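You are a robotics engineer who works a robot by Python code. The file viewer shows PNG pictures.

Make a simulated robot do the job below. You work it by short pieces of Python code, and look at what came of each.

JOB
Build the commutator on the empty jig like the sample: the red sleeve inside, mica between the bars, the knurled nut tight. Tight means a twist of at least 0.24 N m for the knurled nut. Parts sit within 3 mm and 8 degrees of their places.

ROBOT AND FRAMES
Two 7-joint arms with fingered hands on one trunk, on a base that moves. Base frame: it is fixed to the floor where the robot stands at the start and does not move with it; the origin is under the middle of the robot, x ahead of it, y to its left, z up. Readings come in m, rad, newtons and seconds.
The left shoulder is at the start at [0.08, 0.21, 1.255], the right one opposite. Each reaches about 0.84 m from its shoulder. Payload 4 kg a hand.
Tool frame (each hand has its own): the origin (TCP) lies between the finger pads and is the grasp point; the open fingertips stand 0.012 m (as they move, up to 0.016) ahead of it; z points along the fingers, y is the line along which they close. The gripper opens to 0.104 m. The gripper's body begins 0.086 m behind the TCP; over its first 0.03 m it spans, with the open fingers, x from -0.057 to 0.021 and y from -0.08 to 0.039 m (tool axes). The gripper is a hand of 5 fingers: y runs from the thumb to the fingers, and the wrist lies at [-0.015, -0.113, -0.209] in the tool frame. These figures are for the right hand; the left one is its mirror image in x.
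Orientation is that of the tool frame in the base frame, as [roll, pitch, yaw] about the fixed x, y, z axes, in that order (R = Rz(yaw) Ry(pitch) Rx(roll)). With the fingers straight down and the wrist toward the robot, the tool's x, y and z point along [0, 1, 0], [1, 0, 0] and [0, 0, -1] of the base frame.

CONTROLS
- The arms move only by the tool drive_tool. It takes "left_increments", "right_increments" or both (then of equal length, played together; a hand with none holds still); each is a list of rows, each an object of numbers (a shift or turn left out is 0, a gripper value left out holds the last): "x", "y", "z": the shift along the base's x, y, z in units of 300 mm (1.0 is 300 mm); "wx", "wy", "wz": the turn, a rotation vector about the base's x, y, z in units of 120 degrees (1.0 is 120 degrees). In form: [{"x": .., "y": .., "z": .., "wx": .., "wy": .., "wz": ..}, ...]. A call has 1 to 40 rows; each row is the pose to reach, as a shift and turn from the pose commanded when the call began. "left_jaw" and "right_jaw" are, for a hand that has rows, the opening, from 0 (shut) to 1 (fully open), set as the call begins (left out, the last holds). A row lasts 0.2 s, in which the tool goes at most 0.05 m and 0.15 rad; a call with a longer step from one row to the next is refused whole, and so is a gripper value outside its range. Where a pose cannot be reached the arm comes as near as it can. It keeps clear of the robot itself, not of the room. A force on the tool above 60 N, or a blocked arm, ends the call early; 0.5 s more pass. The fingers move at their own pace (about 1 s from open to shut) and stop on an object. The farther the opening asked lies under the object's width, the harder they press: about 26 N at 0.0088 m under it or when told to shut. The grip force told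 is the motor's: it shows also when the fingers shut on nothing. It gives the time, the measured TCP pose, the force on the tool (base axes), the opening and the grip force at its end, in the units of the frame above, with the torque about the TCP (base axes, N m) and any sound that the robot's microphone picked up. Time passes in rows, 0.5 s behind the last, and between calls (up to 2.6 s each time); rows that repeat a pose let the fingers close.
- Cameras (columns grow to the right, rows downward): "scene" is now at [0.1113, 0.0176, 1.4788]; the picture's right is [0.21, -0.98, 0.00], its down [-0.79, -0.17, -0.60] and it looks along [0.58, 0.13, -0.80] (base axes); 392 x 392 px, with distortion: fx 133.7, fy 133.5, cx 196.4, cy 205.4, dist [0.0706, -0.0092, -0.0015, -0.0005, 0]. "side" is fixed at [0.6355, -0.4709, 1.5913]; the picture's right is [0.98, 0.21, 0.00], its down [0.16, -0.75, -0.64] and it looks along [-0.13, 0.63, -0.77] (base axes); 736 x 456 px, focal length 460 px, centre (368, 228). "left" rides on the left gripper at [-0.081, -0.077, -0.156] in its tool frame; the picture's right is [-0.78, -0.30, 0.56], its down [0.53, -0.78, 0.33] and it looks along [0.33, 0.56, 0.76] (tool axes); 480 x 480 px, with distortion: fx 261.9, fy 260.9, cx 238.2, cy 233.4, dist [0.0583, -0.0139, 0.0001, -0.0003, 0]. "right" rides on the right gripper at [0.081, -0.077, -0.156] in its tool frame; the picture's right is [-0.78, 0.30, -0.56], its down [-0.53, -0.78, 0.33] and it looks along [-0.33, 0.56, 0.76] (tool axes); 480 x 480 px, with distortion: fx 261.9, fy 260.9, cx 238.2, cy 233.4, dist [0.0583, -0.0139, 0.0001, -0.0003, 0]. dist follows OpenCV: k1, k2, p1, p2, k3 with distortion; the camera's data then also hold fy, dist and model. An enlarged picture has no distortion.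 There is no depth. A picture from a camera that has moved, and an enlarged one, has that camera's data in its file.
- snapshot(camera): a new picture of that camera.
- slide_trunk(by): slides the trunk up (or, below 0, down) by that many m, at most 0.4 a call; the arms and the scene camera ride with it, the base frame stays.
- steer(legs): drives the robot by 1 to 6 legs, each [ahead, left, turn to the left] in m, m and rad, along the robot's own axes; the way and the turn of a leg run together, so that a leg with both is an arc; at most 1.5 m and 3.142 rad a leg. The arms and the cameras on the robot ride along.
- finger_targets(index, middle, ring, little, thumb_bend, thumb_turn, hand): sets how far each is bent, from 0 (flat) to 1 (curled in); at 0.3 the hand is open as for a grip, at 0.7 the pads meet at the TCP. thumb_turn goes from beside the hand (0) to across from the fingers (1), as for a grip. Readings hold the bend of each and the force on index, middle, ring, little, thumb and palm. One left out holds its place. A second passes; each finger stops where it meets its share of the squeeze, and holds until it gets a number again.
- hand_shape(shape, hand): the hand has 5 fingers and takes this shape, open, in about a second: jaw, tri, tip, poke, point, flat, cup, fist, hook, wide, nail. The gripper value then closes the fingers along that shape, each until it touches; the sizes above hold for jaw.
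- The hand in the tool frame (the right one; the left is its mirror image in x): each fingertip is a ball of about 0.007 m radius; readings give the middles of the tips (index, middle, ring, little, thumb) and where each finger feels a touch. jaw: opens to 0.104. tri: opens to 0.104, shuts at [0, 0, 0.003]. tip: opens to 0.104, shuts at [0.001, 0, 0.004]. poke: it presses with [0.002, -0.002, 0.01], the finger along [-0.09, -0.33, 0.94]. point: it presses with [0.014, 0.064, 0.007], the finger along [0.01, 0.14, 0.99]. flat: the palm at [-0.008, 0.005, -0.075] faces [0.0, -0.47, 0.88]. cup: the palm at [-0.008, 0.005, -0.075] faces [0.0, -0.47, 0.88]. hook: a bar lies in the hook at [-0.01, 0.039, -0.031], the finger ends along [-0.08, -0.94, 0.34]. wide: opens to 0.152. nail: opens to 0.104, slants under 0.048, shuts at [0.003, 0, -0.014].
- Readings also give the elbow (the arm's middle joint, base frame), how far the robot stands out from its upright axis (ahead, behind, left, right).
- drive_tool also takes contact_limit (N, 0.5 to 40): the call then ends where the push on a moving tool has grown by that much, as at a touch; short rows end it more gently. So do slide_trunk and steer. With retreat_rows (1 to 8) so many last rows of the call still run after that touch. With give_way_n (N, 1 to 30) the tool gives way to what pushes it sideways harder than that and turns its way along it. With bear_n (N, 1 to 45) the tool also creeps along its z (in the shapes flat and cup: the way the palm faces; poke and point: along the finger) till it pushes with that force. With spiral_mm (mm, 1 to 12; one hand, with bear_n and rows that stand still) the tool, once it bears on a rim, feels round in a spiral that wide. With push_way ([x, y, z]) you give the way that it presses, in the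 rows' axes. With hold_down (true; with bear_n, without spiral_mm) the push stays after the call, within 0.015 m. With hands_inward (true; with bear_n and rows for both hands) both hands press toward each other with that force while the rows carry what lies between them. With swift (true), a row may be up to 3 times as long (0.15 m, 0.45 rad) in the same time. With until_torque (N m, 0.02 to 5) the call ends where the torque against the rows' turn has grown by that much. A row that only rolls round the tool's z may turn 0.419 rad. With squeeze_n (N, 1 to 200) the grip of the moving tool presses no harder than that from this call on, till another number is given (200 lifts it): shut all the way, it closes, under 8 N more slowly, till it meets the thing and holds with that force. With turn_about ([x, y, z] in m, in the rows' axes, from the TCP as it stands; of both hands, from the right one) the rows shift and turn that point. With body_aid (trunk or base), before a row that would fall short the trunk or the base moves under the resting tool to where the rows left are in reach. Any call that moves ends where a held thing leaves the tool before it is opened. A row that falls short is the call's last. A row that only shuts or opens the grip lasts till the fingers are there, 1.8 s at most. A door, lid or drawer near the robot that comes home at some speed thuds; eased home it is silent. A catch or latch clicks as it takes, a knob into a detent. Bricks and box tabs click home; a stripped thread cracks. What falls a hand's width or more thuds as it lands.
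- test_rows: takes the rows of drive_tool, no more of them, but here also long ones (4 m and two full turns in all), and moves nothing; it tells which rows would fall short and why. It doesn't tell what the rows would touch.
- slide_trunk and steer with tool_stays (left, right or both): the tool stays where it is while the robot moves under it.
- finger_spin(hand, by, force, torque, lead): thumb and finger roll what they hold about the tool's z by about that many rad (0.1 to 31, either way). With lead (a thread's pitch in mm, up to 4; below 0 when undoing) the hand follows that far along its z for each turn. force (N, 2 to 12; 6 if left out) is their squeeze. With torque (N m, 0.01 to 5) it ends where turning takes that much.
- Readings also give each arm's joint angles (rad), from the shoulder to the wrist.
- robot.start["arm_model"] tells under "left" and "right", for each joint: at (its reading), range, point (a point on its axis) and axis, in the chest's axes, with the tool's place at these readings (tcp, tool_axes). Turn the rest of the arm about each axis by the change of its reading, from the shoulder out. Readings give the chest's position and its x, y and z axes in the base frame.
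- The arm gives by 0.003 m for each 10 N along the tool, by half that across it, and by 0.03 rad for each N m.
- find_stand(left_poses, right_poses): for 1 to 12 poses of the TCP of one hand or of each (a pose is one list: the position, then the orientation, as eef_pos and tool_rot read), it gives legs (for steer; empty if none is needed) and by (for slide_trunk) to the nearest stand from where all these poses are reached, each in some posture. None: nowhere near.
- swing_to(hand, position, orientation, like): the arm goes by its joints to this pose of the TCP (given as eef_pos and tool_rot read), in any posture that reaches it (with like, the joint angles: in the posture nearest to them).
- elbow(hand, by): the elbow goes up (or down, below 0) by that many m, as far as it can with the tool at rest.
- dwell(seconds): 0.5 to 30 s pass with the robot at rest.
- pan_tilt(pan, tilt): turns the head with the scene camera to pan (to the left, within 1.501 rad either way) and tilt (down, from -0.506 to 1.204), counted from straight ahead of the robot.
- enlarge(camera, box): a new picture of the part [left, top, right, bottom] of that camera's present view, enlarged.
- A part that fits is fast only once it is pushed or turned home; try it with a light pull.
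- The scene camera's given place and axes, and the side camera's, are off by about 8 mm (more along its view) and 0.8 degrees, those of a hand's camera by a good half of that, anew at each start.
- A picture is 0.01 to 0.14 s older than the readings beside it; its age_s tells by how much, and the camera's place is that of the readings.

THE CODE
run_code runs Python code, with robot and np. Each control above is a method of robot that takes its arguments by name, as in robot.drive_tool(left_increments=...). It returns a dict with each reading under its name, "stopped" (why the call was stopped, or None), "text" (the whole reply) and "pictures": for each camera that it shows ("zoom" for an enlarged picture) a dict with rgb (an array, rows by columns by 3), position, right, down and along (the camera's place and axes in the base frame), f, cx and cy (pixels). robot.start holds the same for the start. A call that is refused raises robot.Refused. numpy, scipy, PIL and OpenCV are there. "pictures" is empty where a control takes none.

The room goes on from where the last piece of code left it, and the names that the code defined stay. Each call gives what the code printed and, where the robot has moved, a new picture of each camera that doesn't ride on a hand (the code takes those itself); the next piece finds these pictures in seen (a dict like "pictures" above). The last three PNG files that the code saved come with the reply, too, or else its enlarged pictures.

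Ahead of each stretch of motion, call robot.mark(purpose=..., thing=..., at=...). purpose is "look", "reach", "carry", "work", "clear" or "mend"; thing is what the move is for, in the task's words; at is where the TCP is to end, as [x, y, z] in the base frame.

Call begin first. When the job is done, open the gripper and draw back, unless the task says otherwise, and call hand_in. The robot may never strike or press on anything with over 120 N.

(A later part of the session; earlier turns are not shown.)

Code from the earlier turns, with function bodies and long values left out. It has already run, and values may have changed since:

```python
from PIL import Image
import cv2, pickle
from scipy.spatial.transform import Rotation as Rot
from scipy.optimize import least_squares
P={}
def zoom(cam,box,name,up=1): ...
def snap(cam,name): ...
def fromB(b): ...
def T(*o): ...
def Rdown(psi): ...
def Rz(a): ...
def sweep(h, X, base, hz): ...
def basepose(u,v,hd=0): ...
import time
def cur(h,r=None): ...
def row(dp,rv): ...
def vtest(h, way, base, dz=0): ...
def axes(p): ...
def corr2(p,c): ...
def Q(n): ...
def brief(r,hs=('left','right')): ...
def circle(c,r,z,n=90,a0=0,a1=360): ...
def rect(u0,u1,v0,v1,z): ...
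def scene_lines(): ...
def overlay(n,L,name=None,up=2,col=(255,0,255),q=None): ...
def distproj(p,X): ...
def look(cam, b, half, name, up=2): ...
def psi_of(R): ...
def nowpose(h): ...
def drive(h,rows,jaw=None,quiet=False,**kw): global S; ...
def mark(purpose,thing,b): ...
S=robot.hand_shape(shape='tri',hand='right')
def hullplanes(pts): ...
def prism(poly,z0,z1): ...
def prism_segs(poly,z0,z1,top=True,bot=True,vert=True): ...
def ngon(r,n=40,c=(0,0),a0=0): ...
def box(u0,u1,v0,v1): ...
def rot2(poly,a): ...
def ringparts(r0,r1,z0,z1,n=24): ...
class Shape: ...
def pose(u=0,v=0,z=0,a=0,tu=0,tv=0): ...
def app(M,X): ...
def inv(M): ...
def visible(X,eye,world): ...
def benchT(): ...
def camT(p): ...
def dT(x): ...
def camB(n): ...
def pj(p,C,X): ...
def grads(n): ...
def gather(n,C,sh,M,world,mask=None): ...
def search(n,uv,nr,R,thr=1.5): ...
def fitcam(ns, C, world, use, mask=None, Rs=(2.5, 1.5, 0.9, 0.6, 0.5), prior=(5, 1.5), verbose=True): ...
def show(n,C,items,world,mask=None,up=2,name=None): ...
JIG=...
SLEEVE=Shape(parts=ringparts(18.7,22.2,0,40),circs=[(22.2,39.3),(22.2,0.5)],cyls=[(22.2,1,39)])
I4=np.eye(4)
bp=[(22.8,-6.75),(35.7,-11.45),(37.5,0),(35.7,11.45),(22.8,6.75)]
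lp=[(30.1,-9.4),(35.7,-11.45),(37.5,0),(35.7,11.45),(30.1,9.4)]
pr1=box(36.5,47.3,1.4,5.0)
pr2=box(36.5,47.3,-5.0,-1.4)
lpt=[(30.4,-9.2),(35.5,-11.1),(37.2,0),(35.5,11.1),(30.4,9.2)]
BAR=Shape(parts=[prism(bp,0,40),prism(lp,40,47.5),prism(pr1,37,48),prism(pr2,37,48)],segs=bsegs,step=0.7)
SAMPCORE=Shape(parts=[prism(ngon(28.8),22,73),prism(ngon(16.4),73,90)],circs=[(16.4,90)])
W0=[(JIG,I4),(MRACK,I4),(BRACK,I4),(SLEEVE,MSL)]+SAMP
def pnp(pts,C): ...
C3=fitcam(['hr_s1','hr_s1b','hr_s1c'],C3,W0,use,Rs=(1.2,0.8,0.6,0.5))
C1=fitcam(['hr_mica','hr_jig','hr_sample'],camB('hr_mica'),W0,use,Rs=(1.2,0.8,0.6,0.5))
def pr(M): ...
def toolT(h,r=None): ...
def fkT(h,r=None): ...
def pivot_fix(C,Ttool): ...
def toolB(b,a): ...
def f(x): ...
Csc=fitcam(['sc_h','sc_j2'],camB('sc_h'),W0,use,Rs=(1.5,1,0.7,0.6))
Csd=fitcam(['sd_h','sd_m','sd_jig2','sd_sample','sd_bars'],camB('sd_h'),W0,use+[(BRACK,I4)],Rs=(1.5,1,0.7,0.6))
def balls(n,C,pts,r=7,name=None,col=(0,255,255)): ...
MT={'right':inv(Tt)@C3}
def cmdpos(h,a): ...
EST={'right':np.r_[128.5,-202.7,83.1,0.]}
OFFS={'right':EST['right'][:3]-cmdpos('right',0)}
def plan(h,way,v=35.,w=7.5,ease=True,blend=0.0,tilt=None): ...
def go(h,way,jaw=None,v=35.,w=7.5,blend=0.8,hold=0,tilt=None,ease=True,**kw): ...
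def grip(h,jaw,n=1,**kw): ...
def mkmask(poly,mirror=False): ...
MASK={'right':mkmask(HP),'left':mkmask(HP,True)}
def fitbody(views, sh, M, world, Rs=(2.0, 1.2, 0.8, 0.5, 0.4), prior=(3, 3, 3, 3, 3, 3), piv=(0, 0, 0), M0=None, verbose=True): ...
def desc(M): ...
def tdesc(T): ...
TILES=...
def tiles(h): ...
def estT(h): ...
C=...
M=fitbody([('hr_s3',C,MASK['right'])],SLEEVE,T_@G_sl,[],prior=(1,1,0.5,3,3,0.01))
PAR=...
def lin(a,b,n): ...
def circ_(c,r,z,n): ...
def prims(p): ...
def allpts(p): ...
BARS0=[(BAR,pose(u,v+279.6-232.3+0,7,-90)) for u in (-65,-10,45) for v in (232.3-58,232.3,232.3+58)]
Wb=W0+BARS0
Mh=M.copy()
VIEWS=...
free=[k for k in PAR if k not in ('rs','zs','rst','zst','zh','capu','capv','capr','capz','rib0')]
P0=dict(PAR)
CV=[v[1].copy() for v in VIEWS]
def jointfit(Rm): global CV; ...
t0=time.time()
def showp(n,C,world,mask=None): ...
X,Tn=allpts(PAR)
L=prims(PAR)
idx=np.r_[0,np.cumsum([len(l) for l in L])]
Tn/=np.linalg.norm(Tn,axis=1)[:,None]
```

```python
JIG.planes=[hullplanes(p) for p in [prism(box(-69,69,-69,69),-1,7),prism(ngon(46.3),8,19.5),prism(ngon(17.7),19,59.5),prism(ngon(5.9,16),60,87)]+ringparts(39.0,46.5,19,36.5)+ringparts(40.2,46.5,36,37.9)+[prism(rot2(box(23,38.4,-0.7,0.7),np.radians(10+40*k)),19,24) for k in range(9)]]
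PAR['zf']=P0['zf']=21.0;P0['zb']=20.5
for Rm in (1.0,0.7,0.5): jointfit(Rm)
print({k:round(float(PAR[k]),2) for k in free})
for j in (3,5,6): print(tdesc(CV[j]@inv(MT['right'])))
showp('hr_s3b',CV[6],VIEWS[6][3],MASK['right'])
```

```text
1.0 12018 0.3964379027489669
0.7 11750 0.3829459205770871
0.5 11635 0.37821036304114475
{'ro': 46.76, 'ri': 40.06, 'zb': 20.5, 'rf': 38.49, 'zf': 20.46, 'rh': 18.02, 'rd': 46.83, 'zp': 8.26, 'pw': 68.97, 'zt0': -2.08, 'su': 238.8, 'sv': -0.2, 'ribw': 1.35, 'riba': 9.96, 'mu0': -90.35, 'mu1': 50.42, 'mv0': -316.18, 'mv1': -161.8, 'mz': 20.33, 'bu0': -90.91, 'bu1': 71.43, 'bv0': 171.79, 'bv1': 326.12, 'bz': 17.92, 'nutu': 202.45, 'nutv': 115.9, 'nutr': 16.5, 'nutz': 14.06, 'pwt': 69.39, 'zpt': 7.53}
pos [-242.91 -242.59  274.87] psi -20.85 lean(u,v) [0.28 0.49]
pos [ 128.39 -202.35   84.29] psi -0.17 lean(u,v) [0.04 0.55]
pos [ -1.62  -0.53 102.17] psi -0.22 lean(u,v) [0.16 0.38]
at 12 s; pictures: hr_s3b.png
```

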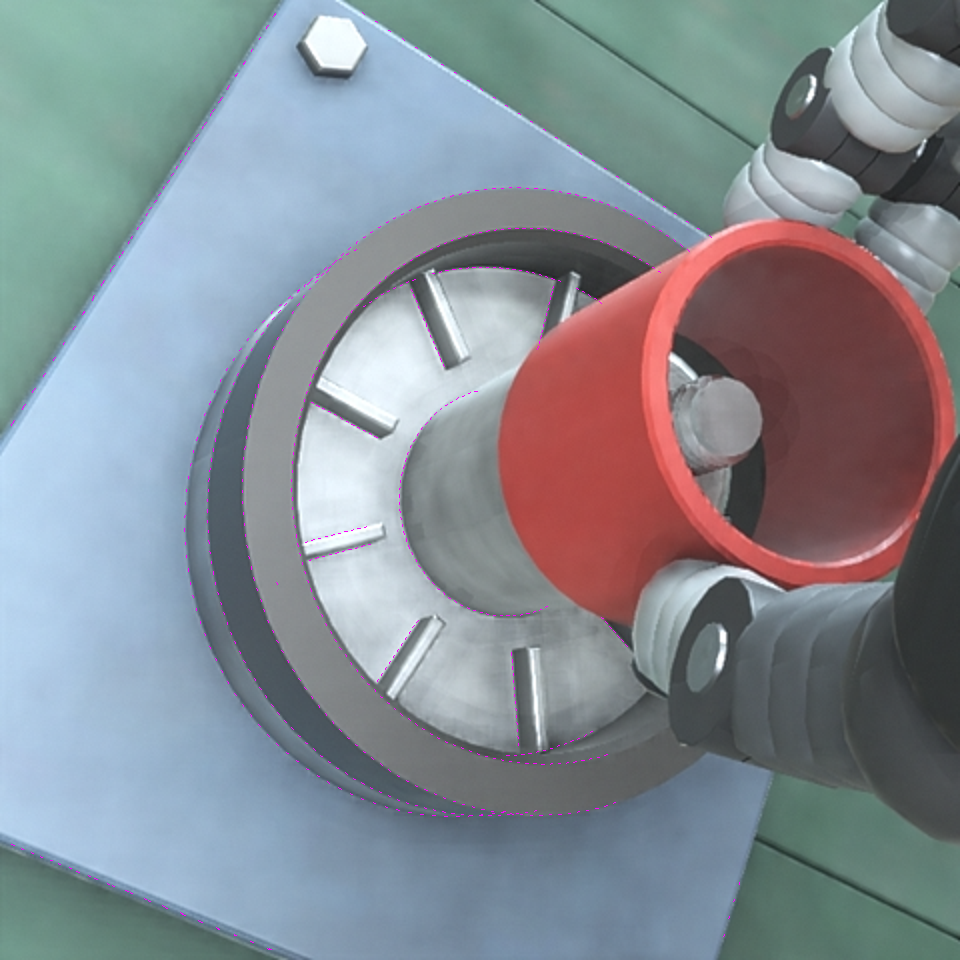

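```python
ZF=20.45;ZT=-1.7
ribsegs=[]
for k in range(9):
    for y in(-1.2,1.2):
        A,B=rot2([(23.3,y),(37.5,y)],np.radians(10+40*k));ribsegs.append(([*A,ZF],[*B,ZF]))
JIG=Shape(parts=[prism(box(-69,69,-69,69),-1,7),prism(ngon(46.6),8,ZF-0.1),prism(ngon(17.95),19,59.3),prism(ngon(5.9,16),60,87)]+ringparts(38.6,46.6,19,35,36)+ringparts(40.1,46.6,35,38,36)+[prism(rot2(box(23,38.4,-0.9,0.9),np.radians(10+40*k)),19,24) for k in range(9)],
  segs=prism_segs(box(-69.39,69.39,-69.39,69.39),0,7.53,bot=False,vert=False)+ribsegs,circs=[(46.76,38),(40.06,38),(46.76,20.5),(46.83,8.26),(38.49,ZF),(18.02,ZF)],cyls=[(18.02,23,58),(6,61,74)],step=1.2)
MRACK=Shape(parts=[prism(box(-90.2,50.3,-316,-162),-2,20.2)],segs=prism_segs(box(-90.35,50.42,-316.18,-161.8),-2,20.33,bot=False,vert=False),step=1.5)
BRACK=Shape(parts=[prism(box(-90.8,71.3,171.9,326),-2,17.8)],segs=prism_segs(box(-90.91,71.43,171.79,326.12),-2,17.92,bot=False,vert=False),step=1.5)
def mkbar():
    bs=[([*bp[i],7],[*bp[i],41.5]) for i in (0,4)]+[([*bp[i],7],[*bp[i],49]) for i in (1,3)]+[([*bp[0],41.8],[*bp[4],41.8]),([*bp[0],41.8],[*lp[0],41.8]),([*bp[4],41.8],[*lp[4],41.8])]
    bs+=prism_segs(lpt,42,49.3,bot=False,vert=False)+[([*lp[i],42],[*lp[i],48.5]) for i in (0,4)]
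    for pr_ in (pr1,pr2): bs+=[s for s in prism_segs(pr_,38,49.8) if max(s[0][0],s[1][0])>40]
    return Shape(parts=[prism(bp,0,41.8),prism(lp,41,49.2),prism(pr1,38,49.8),prism(pr2,38,49.8)],segs=bs,step=0.7)
BAR=mkbar()
def mkmica(H=45.7,hs=37.5,t=1.05):
    mo=[(22.7,0),(37.7,0),(37.7,H),(30.2,H),(30.2,hs),(22.7,hs)];ms=[]
    for i,(x,z) in enumerate(mo):
        x2,z2=mo[(i+1)%6]
        for y in(-t,t): ms.append(([x,y,z],[x2,y,z2]))
        ms.append(([x,-t,z],[x,t,z]))
    return Shape(parts=[prism(box(22.7,37.7,-t,t),0,hs),prism(box(30.2,37.7,-t,t),hs-1,H)],segs=ms,step=0.6)
MICA=mkmica()
MS=pose(238.8,-0.2,0)
SAMP=[(JIG,MS)]+[(BAR,MS@pose(0,0,ZF,30+40*k)) for k in range(9)]+[(MICA,MS@pose(0,0,24.5,10+40*k)) for k in range(9)]+[(SAMPCORE,MS)]
NUT=Shape(parts=[prism(ngon(16.4),0,15.7)],circs=[(16.5,15.8)]);MNUT=pose(202.45,115.9,ZT)
BASEW=[(JIG,I4),(MRACK,I4),(BRACK,I4),(NUT,MNUT)]+SAMP
USE=[(JIG,I4),(MRACK,I4),(BRACK,I4),(JIG,MS),(NUT,MNUT)]
def fitcam(ns,C,world,use,mask=None,Rs=(2.5,1.5,0.9,0.6,0.5),prior=(5,1.5),verbose=True,pd=200,C0=None):
    Cp=(C if C0 is None else C0).copy();piv=dT([0,0,pd,0,0,0])
    f=lambda x:Cp@piv@dT(x)@inv(piv)
    D_=inv(piv)@inv(Cp)@C@piv;x=np.r_[D_[:3,3],np.degrees(Rot.from_matrix(D_[:3,:3]).as_rotvec())]
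    for Rm in Rs:
        D=[]
        for n in ns:
            for sh,M in use:
                X,uv,nr,xc=gather(n,f(x),sh,M,world,mask)
                if len(X)==0: continue
                mmpx=np.median(xc[:,2])/P[n]['f'];m,ok,g=search(n,uv,nr,max(1.5,Rm/mmpx))
                if ok.any(): D.append((n,app(M,X[ok]),m[ok],nr[ok],mmpx))
        def rs(x):
            Cx=f(x);return np.concatenate([((pj(P[n],Cx,X)[0]-m)*nr).sum(1)*mp/(0.08+0.25*mp) for n,X,m,nr,mp in D])
        sc_=max(1,Rm*2)
        def tot(d):
            r=rs(x+d);r=np.sign(r)*sc_*np.sqrt(np.log1p((r/sc_)**2));return np.r_[r,3*(x+d)[:3]/prior[0],3*(x+d)[3:]/prior[1]]
        x=x+least_squares(tot,np.zeros(6)).x
    e=rs(x)
    if verbose: print(ns,'n',len(e),'med',np.median(np.abs(e)).round(2),'shift',x.round(2))
    return f(x)
def fitbody(views,sh,M,world,Rs=(2.0,1.2,0.8,0.5,0.4),prior=(3,3,3,3,3,3),piv=(0,0,0),M0=None,verbose=True):
    Mp=M if M0 is None else M0
    pv=dT([*piv,0,0,0]);f=lambda x:Mp@pv@dT(x)@inv(pv)
    D_=inv(pv)@inv(Mp)@M@pv;x=np.r_[D_[:3,3],np.degrees(Rot.from_matrix(D_[:3,:3]).as_rotvec())]
    for Rm in Rs:
        D=[]
        for n,C,mask in views:
            X,uv,nr,xc=gather(n,C,sh,f(x),list(world)+[(sh,f(x))],mask)
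            if len(X)==0: continue
            mmpx=np.median(xc[:,2])/P[n]['f'];m,ok,g=search(n,uv,nr,max(1.5,Rm/mmpx))
            if ok.any(): D.append((n,C,X[ok],m[ok],nr[ok],mmpx))
        if not D: print('  nothing seen');return f(x)
        def rs(x):
            Mx=f(x);return np.concatenate([((pj(P[n],C,app(Mx,X))[0]-m)*nr).sum(1)*mp/(0.08+0.25*mp) for n,C,X,m,nr,mp in D])
        sc_=max(1,Rm*2)
        def tot(d):
            r=rs(x+d);r=np.sign(r)*sc_*np.sqrt(np.log1p((r/sc_)**2));return np.r_[r,3*(x+d)/np.array(prior)]
        x=x+least_squares(tot,np.zeros(6)).x
    e=rs(x)
    if verbose: print(' body n',[len(d[2]) for d in D],'med',np.median(np.abs(e)).round(2),'change',x.round(2))
    return f(x)
CSD=CV[0].copy();C=CV[6]
# level the tool frame of the right hand from the three views
Tm=CV[5]@inv(MT['right']);Tn_=toolB(Tm[:3,3],0)@dT([0,0,0,0,0,0]);Tn_[:3,:3]=(Rot.from_rotvec(np.radians([-0.08,-0.1,0]))*Rot.from_matrix(Tn_[:3,:3])).as_matrix()
MT['right']=inv(Tn_)@CV[5];T_=C@inv(MT['right']);print(tdesc(T_))
SLEEVE=Shape(parts=ringparts(18.7,22.0,0,40),circs=[(22.0,39.3),(22.0,0.7),(18.6,39.3)],cyls=[(22.0,1,39)],step=0.8)
def hm(xc): return MASK['right'](xc)&False
M=fitbody([('hr_s3',C,None),('sd_s3',CSD,None)],SLEEVE,pose(-1.5,-1,68),[(JIG,I4)],prior=(3,3,3,3,3,0.01));print(desc(M))
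show('hr_s3',C,[(JIG,I4),(SLEEVE,M,(0,255,0))],[(JIG,I4),(SLEEVE,M)]);show('sd_s3',CSD,[(JIG,I4),(SLEEVE,M,(0,255,0))],[(JIG,I4),(SLEEVE,M)])
```

```text
pos [ -1.62  -0.53 102.17] psi -0.06 lean(u,v) [ 0.03 -0.1 ]
 body n [289, 245] med 1.14 change [-0.76  0.76 -0.56 -0.69  0.82 -0.  ]
pos [-2.26 -0.24 67.44] yaw -0.00 lean(u,v) [0.82 0.69]
at 12 s; pictures: hr_s3.png, sd_s3.png
```

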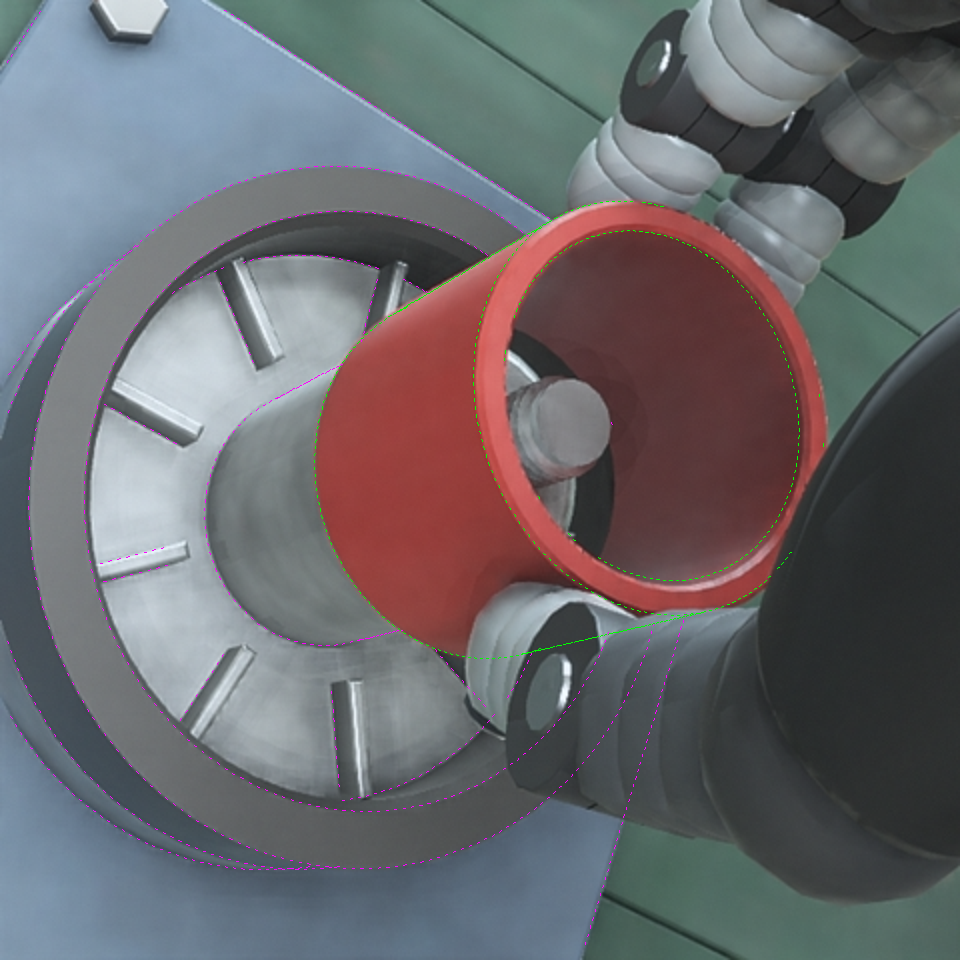

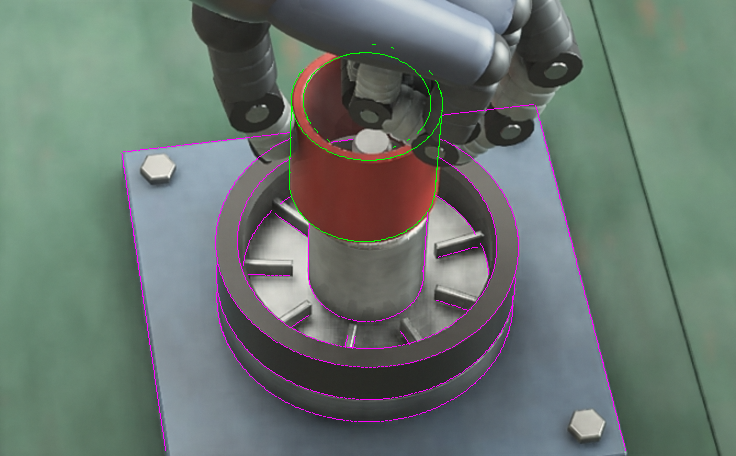

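```python
def setest(h,T):
    b=T[:3,3];a=np.degrees(np.arctan2(T[1,1],T[0,1]));a+=360*np.round((EST[h][3]-a)/360)
    OFFS[h]=OFFS[h]+b-EST[h][:3];EST[h]=np.r_[b,a]
setest('right',T_);print(OFFS)
go('right',[([0.3,-0.45,98],0),([0.3,-0.45,54.2],0)],v=6,blend=0.3,hold=2,contact_limit=5)
print(S['right_mean force'] if 'right_mean force' in S else '')
look('side',[0,0,45],70,'sd_s4');look('right',[0,0,45],60,'hr_s4')
M=fitbody([('sd_s4',CSD,None)],SLEEVE,pose(0,0,ZF),[(JIG,I4)],prior=(1,1,3,1,1,0.01));print(desc(M))
```

```text
{'right': array([-1.2124,  0.9197, -0.5339])}
t 14.8 stopped None
right B [ 0.3 -1.6 55.6] psi 0.07 tilt [0.09 0.11] F [-1.9, 0.4, 2.7] T [0.02, 0.0, 0.0] open 0.0359 grip 14.0
  >> ["right joints allow a turn about the tool's z of: [1.047, -4.014]"]
[-0.98, -0.11, 1.43]
 body n [222] med 0.66 change [ 0.29 -0.97 -0.33 -1.45  0.09 -0.  ]
pos [ 0.29 -0.97 20.12] yaw -0.00 lean(u,v) [0.09 1.45]
at 15 s; pictures: scene, side, sd_s4.png, hr_s4.png
```

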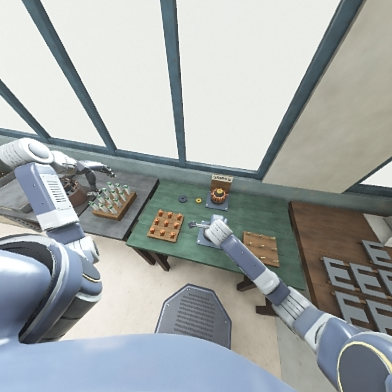

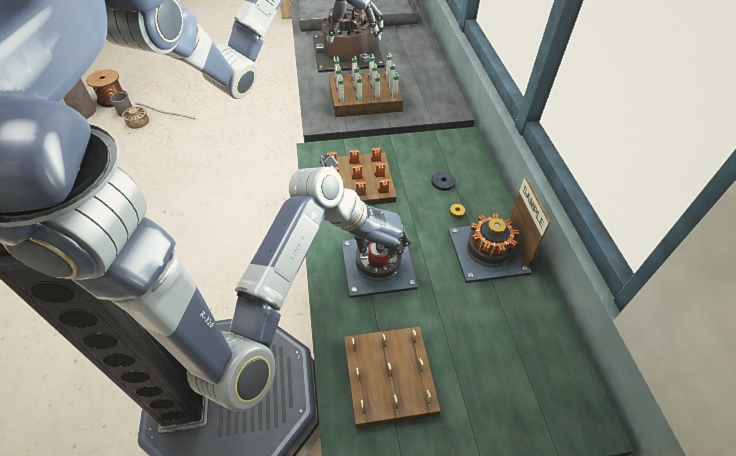

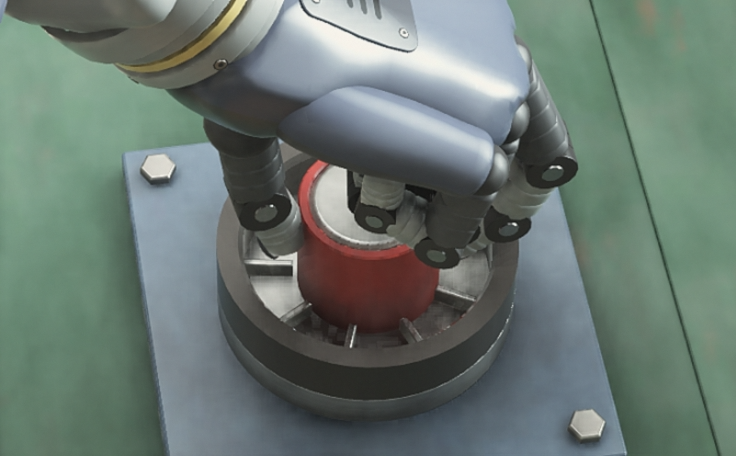

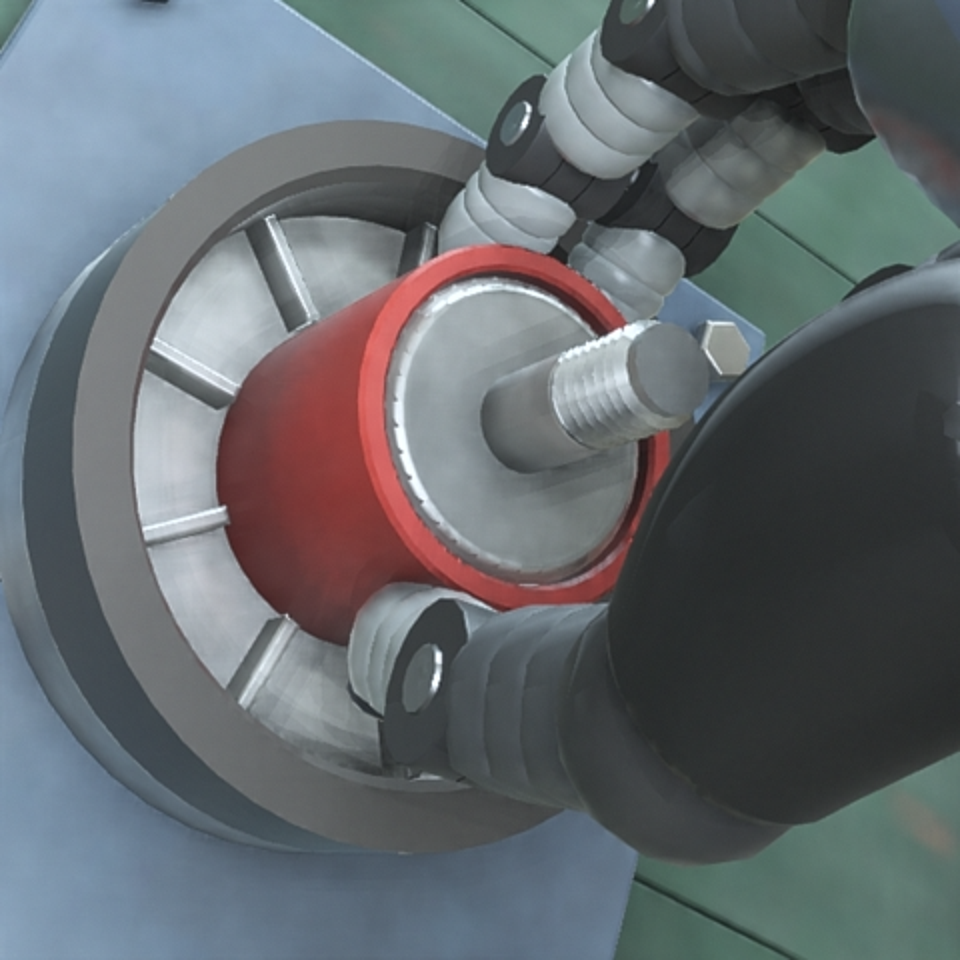

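```python
mark('clear','red sleeve',[-20,-290,130])
go('right',[([0.3,-0.45,54.5],0)],jaw=0.58,hold=2,quiet=True)
go('right',[([0.3,-0.45,125],0),([-20,-290,130],60)],v=35,blend=1.2)
MSL=pose(0,0,ZF)
look('side',[-10,250,35],95,'sd_b0');look('scene',[-10,250,35],105,'sc_b0');look('scene',[0,0,30],90,'sc_j3');look('side',[0,0,45],70,'sd_j3')
RB=[pose(u,v+47.3,4.8,-90) for v in (232.3-51.5,232.3,232.3+51.5) for u in (-64.5,-9.7,45.1)]
Wb=BASEW+[(BAR,m) for m in RB]+[(SLEEVE,MSL)]
CSC=fitcam(['sc_b0','sc_j3'],CV[2],Wb,USE,pd=700,Rs=(1.5,1,0.7))
show('sd_b0',CSD,[(BAR,m) for m in RB],Wb);show('sc_b0',CSC,[(BAR,m) for m in RB],Wb)
```

```text
t 19.2 stopped None
right B [ -17.8 -289.2  131.7] psi 59.88 tilt [0.18 0.2 ] F [-1.0, 0.2, 0.3] T [0.0, 0.02, 0.0] open 0.0612 grip 0.0
  >> ["right joints allow a turn about the tool's z of: [2.269, -2.618]"]
['sc_b0', 'sc_j3'] n 1658 med 0.49 shift [ 0.43  0.12 -0.91  0.15 -0.07 -0.06]
at 19 s; pictures: scene, side, sd_j3.png, sd_b0.png, sc_b0.png
```

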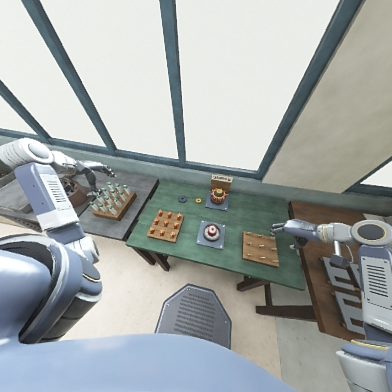

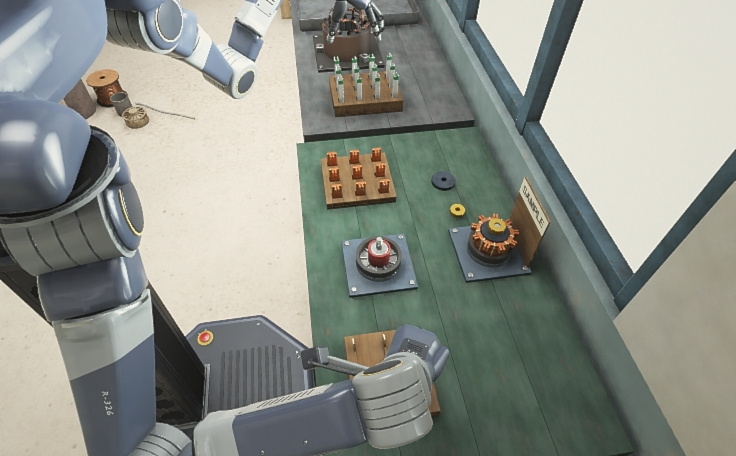

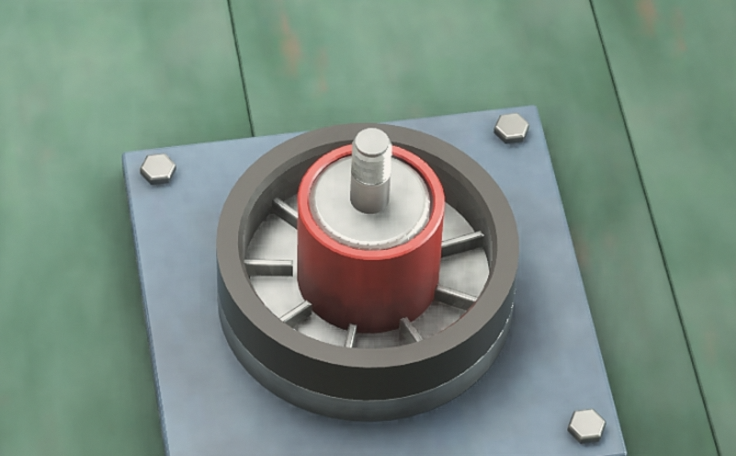

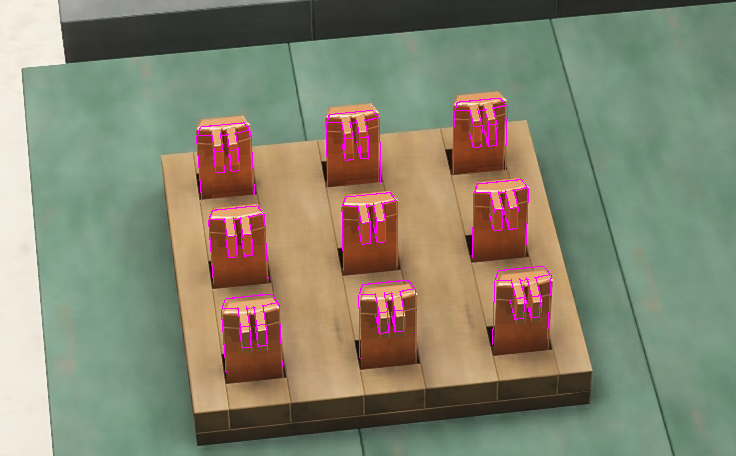

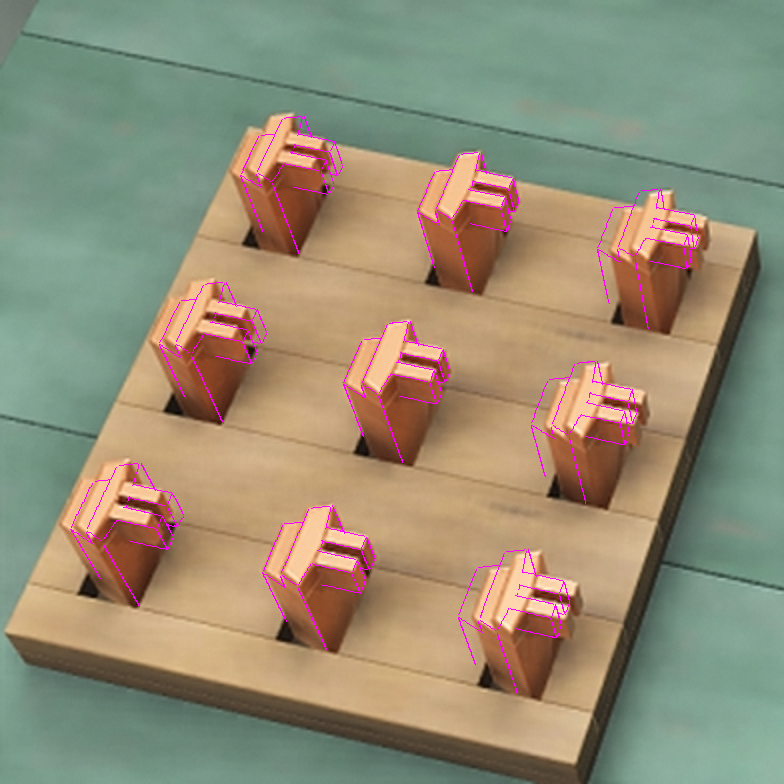

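```python
RB=[pose(u,v+47.3,4.8,-90) for v in (232.3-55,232.3,232.3+55) for u in (-64.7,-9.8,45.1)]
for i in range(9):
    RB[i]=fitbody([('sd_b0',CSD,None),('sc_b0',CSC,None)],BAR,RB[i],[(BRACK,I4)]+[(BAR,m) for j,m in enumerate(RB) if j!=i],Rs=(1.2,0.8,0.6),prior=(1,1,1,0.3,0.3,2),piv=(35,0,45),verbose=False)
    print(i,desc(RB[i]),app(RB[i],[44.3,0,48.5]).round(2))
EST['left']=np.r_[cmdpos('left',0.45)+[0,1,-1.0],0.45];OFFS['left']=np.array([0,1,-1.0]);print(EST['left'])
def test(h,way):
    b0,a0=EST[h][:3],EST[h][3]
    rows=[row(fromB(np.array(b,float))-fromB(b0),[0,0,np.radians(a-a0)]) for b,a in way]
    return robot.test_rows(**{h+'_increments':rows})['text'].split('\nleft fingertips')[0].split('\nright fingertips')[0]
for sl in (30,70,110,150):
    d_=(sl+90+180)%360-180;x,y=44.3*np.cos(np.radians(sl)),44.3*np.sin(np.radians(sl))
    print(sl,d_,test('left',[([-10,235,100],0),([-10,235,53],0),([-10,235,140],d_*0.1),([0,120,140],d_*0.6),([x,y,140],d_),([x,y,68],d_)]))
print(test('left',[([-65,180,100],0),([-65,180,53],0)]))
```

```text
0 pos [-64.93 224.44   6.37] yaw -89.61 lean(u,v) [ 0.05 -0.14] [-64.59 180.02  54.76]
1 pos [-10.55 224.42   6.28] yaw -89.18 lean(u,v) [ 0.05 -0.11] [ -9.87 180.04  54.7 ]
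2 pos [ 44.42 224.66   6.  ] yaw -89.38 lean(u,v) [ 0.06 -0.16] [ 44.95 180.23  54.38]
3 pos [-64.74 279.07   6.04] yaw -89.95 lean(u,v) [ 0.11 -0.09] [-64.61 234.69  54.47]
4 pos [-10.3  279.09   5.77] yaw -89.55 lean(u,v) [ 0.18 -0.01] [ -9.8  234.78  54.26]
5 pos [ 44.46 279.33   5.55] yaw -89.49 lean(u,v) [ 0.17 -0.06] [ 45.   234.98  54.  ]
6 pos [-64.9 333.7   5.9] yaw -89.69 lean(u,v) [ 0.06 -0.02] [-64.6  289.39  54.38]
7 pos [-10.18 333.88   5.73] yaw -89.68 lean(u,v) [ 0.14 -0.04] [ -9.81 289.55  54.2 ]
8 pos [ 44.47 334.06   5.58] yaw -89.46 lean(u,v) [ 0.13 -0.09] [ 45.   289.69  54.01]
[ 18.4391 506.6862 235.02     0.45  ]
30 120 every row is in reach
70 160 every row is in reach
110 -160 every row is in reach
150 -120 every row is in reach
every row is in reach
at 19 s; pictures: scene, side
```

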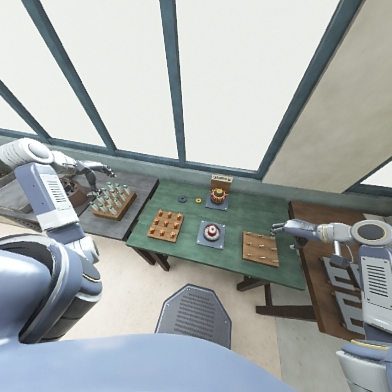

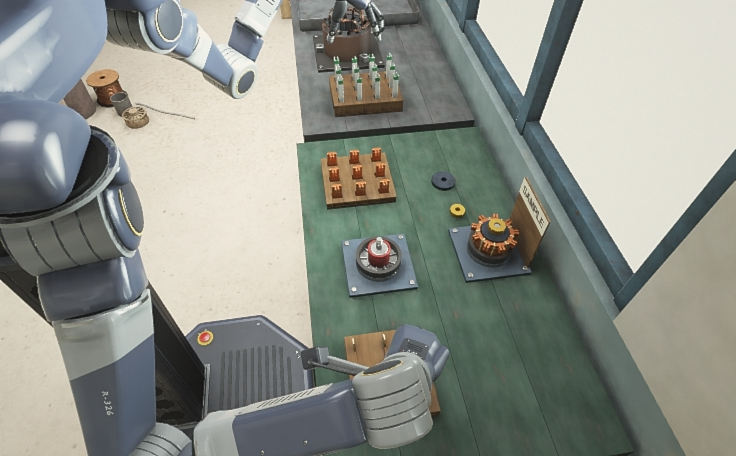

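```python
mark('reach','bar',[-9.8,180.1,54])
S=robot.hand_shape(shape='tip',hand='left');print(S['left_fingertips'])
go('left',[([-9.8,200,130],0),([-9.8,180.1,80],0)],jaw=0.26,blend=1.5)
print(S['left_fingertips'],S['left_bend'])
snap('left','hl_f');look('left',[-10,185,65],40,'hl_b1');look('side',[-10,185,70],50,'sd_b1');look('scene',[-10,185,70],60,'sc_b1')
Image.fromarray(np.hstack([cv2.resize(P['hl_f']['rgb'],(784,784)),cv2.resize(P['sc_b1']['rgb'],(784,784),interpolation=cv2.INTER_CUBIC)])).save('a.png')
```

```text
[[0.0004, 0.058, 0.0021], [0.0093, -0.004, -0.0432], [0.0251, -0.0067, -0.0521], [0.0361, -0.0099, -0.0554], [0.001, -0.0598, 0.0023]]
t 23.2 stopped None
left B [-11.  178.7  80.5] psi 0.07 tilt [-0.09  0.23] F [-0.2, 0.4, 0.5] T [-0.03, 0.01, -0.02] open 0.028 grip 0.0
  >> ["left joints allow a turn about the tool's z of: [3.84, -1.222]"]
[[0.0004, 0.0198, 0.0039], [0.0083, -0.0041, -0.0483], [0.0252, -0.0066, -0.0552], [0.036, -0.0086, -0.0617], [-0.0002, -0.0209, 0.0027]] [0.59, 0.93, 0.95, 0.96, 0.6, 1.0]
at 23 s; pictures: scene, side, sd_b1.png, sc_b1.png, a.png
```

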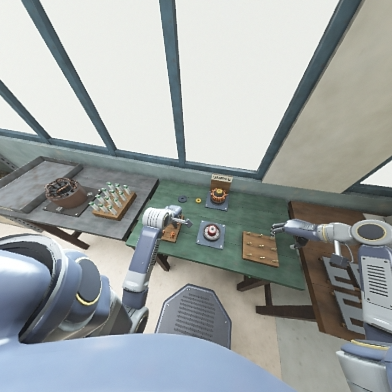

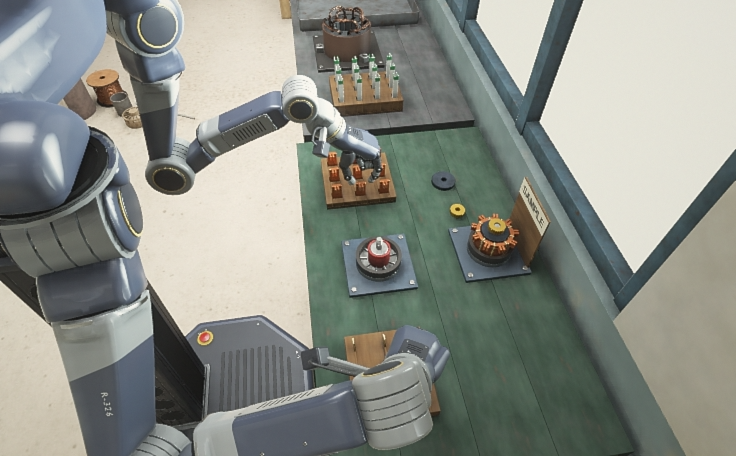

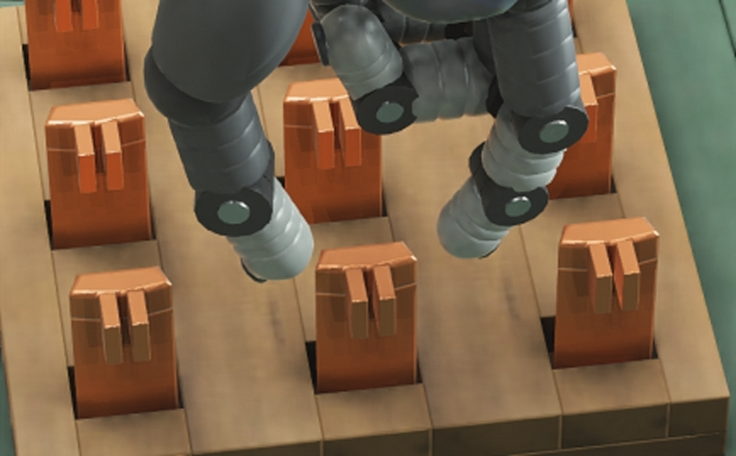

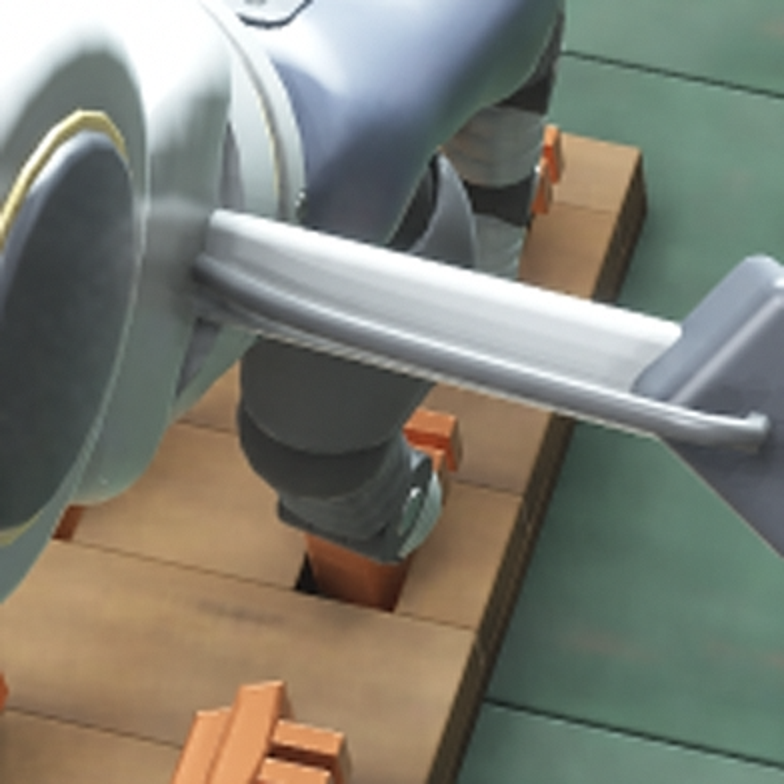

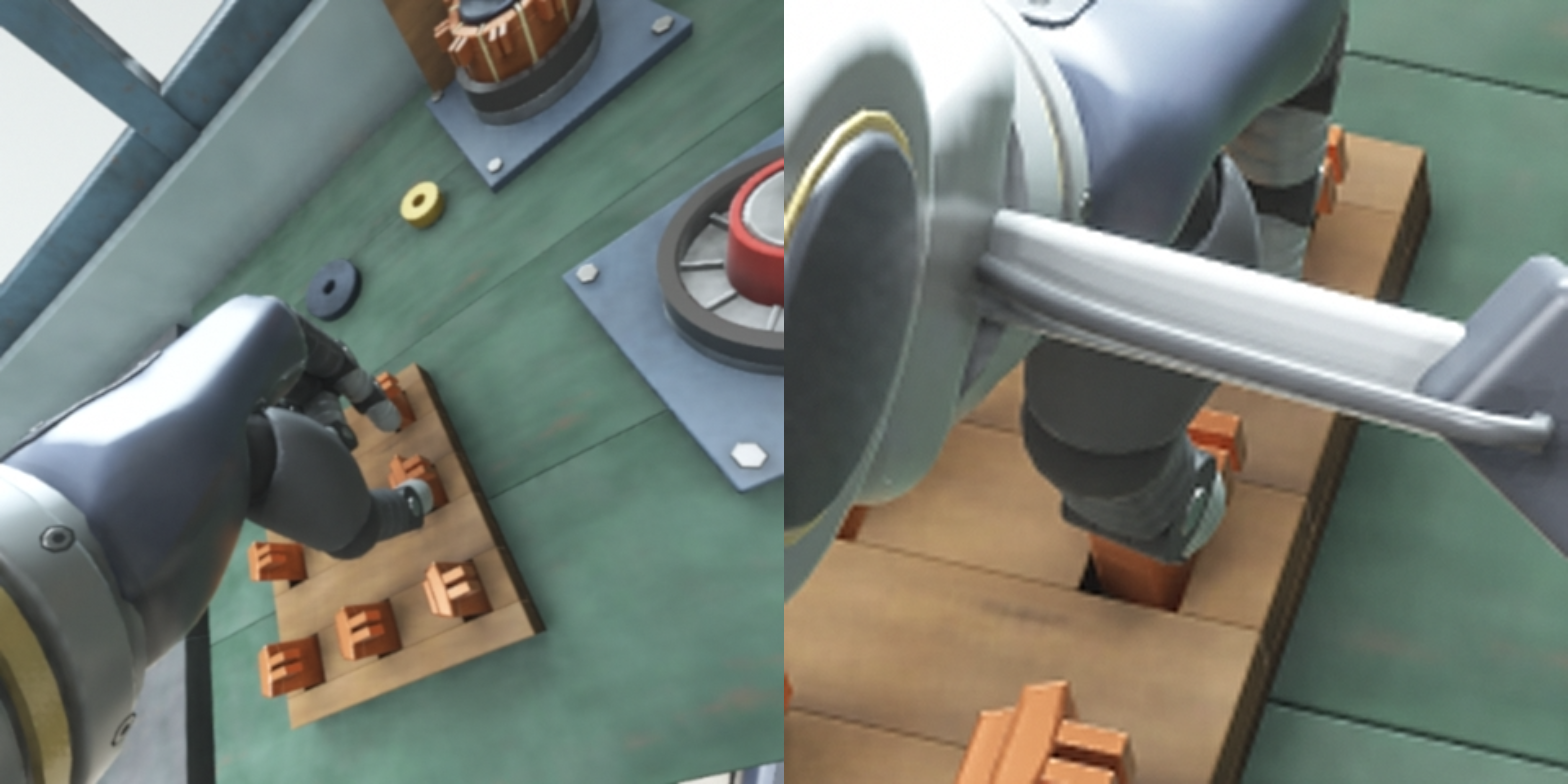

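```python
HPt=[(225,300),(212,275),(205,250),(180,180),(150,175),(0,280),(0,480),(90,430),(150,325),(205,345),(262,325),(268,295),(255,288)]
HPt2=[(205,250),(238,268),(248,250),(215,205),(180,180)]
def mk2(polys,mirror=False):
    fs=[mkmask(p,mirror) for p in polys];return lambda xc:np.any([f(xc) for f in fs],0)
MASK['left']=mk2([HPt,HPt2])
RESTB=list(range(9))
def world(): return BASEW+[(SLEEVE,MSL)]+[(BAR,RB[i]) for i in RESTB]+[(BAR,m) for m in PB.values()]+[(MICA,m) for m in PM.values()]
PB={};PM={}
MT['left']=inv(toolB([0,0,0],0))@(inv(toolB([0,0,0],0))@inv(toolB([0,0,0],0)))@np.eye(4) # placeholder
Cl0=CV[4];T0=inv(benchT())@toolT('left',robot.start);MT['left']=inv(T0)@Cl0;print(MT['left'])
TILES['left']=[[240,0,480,170],[300,90,480,310],[140,200,370,450]]
ns=tiles('left')
CL=fitcam(ns,estT('left')@MT['left'],world(),USE+[(BAR,RB[i]) for i in (0,3,6)],MASK['left'],Rs=(4,2.5,1.5,0.9,0.6,0.5))
print(tdesc(CL@inv(MT['left'])))
show('hl_t2',CL,USE+[(BAR,m) for m in RB],world(),MASK['left'])
snap('right','hr_f')
look('right',[0,20,40],100,'hr_o1');look('right',[-10,200,60],70,'hr_o2')
CR=fitcam(['hr_o1','hr_o2'],estT('right')@MT['right'],world(),USE+[(BAR,RB[i]) for i in (0,2)],MASK['right'],Rs=(4,2.5,1.5,0.9,0.6,0.5),pd=400)
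print(tdesc(CR@inv(MT['right'])))
tipsL=np.array([[0.3,19.8,3.8],[0,-20.9,2.7]]);TL=CL@inv(MT['left'])
balls('hl_b1',CL,app(TL,tipsL));balls('sd_b1',CSD,app(TL,tipsL));balls('hr_o2',CR,app(TL,tipsL))
```

```text
[[  -0.7763    0.5344    0.3343  -81.8871]
 [  -0.2938   -0.7759    0.5583  -81.8924]
 [   0.5577    0.3352    0.7593 -156.5768]
 [   0.        0.        0.        1.    ]]
['hl_t0', 'hl_t1', 'hl_t2'] n 3311 med 0.68 shift [-0.2  -1.68 -3.55 -0.4   0.11  0.18]
pos [-10.47 178.16  83.63] psi 0.05 lean(u,v) [ 0.43 -0.13]
['hr_o1', 'hr_o2'] n 1808 med 0.48 shift [ 2.53 -0.53  1.42  0.2   0.15  0.21]
pos [ -17.57 -289.97  129.81] psi 59.90 lean(u,v) [-0.1  -0.29]
at 23 s; pictures: hl_b1.png, sd_b1.png, hr_o2.png
```

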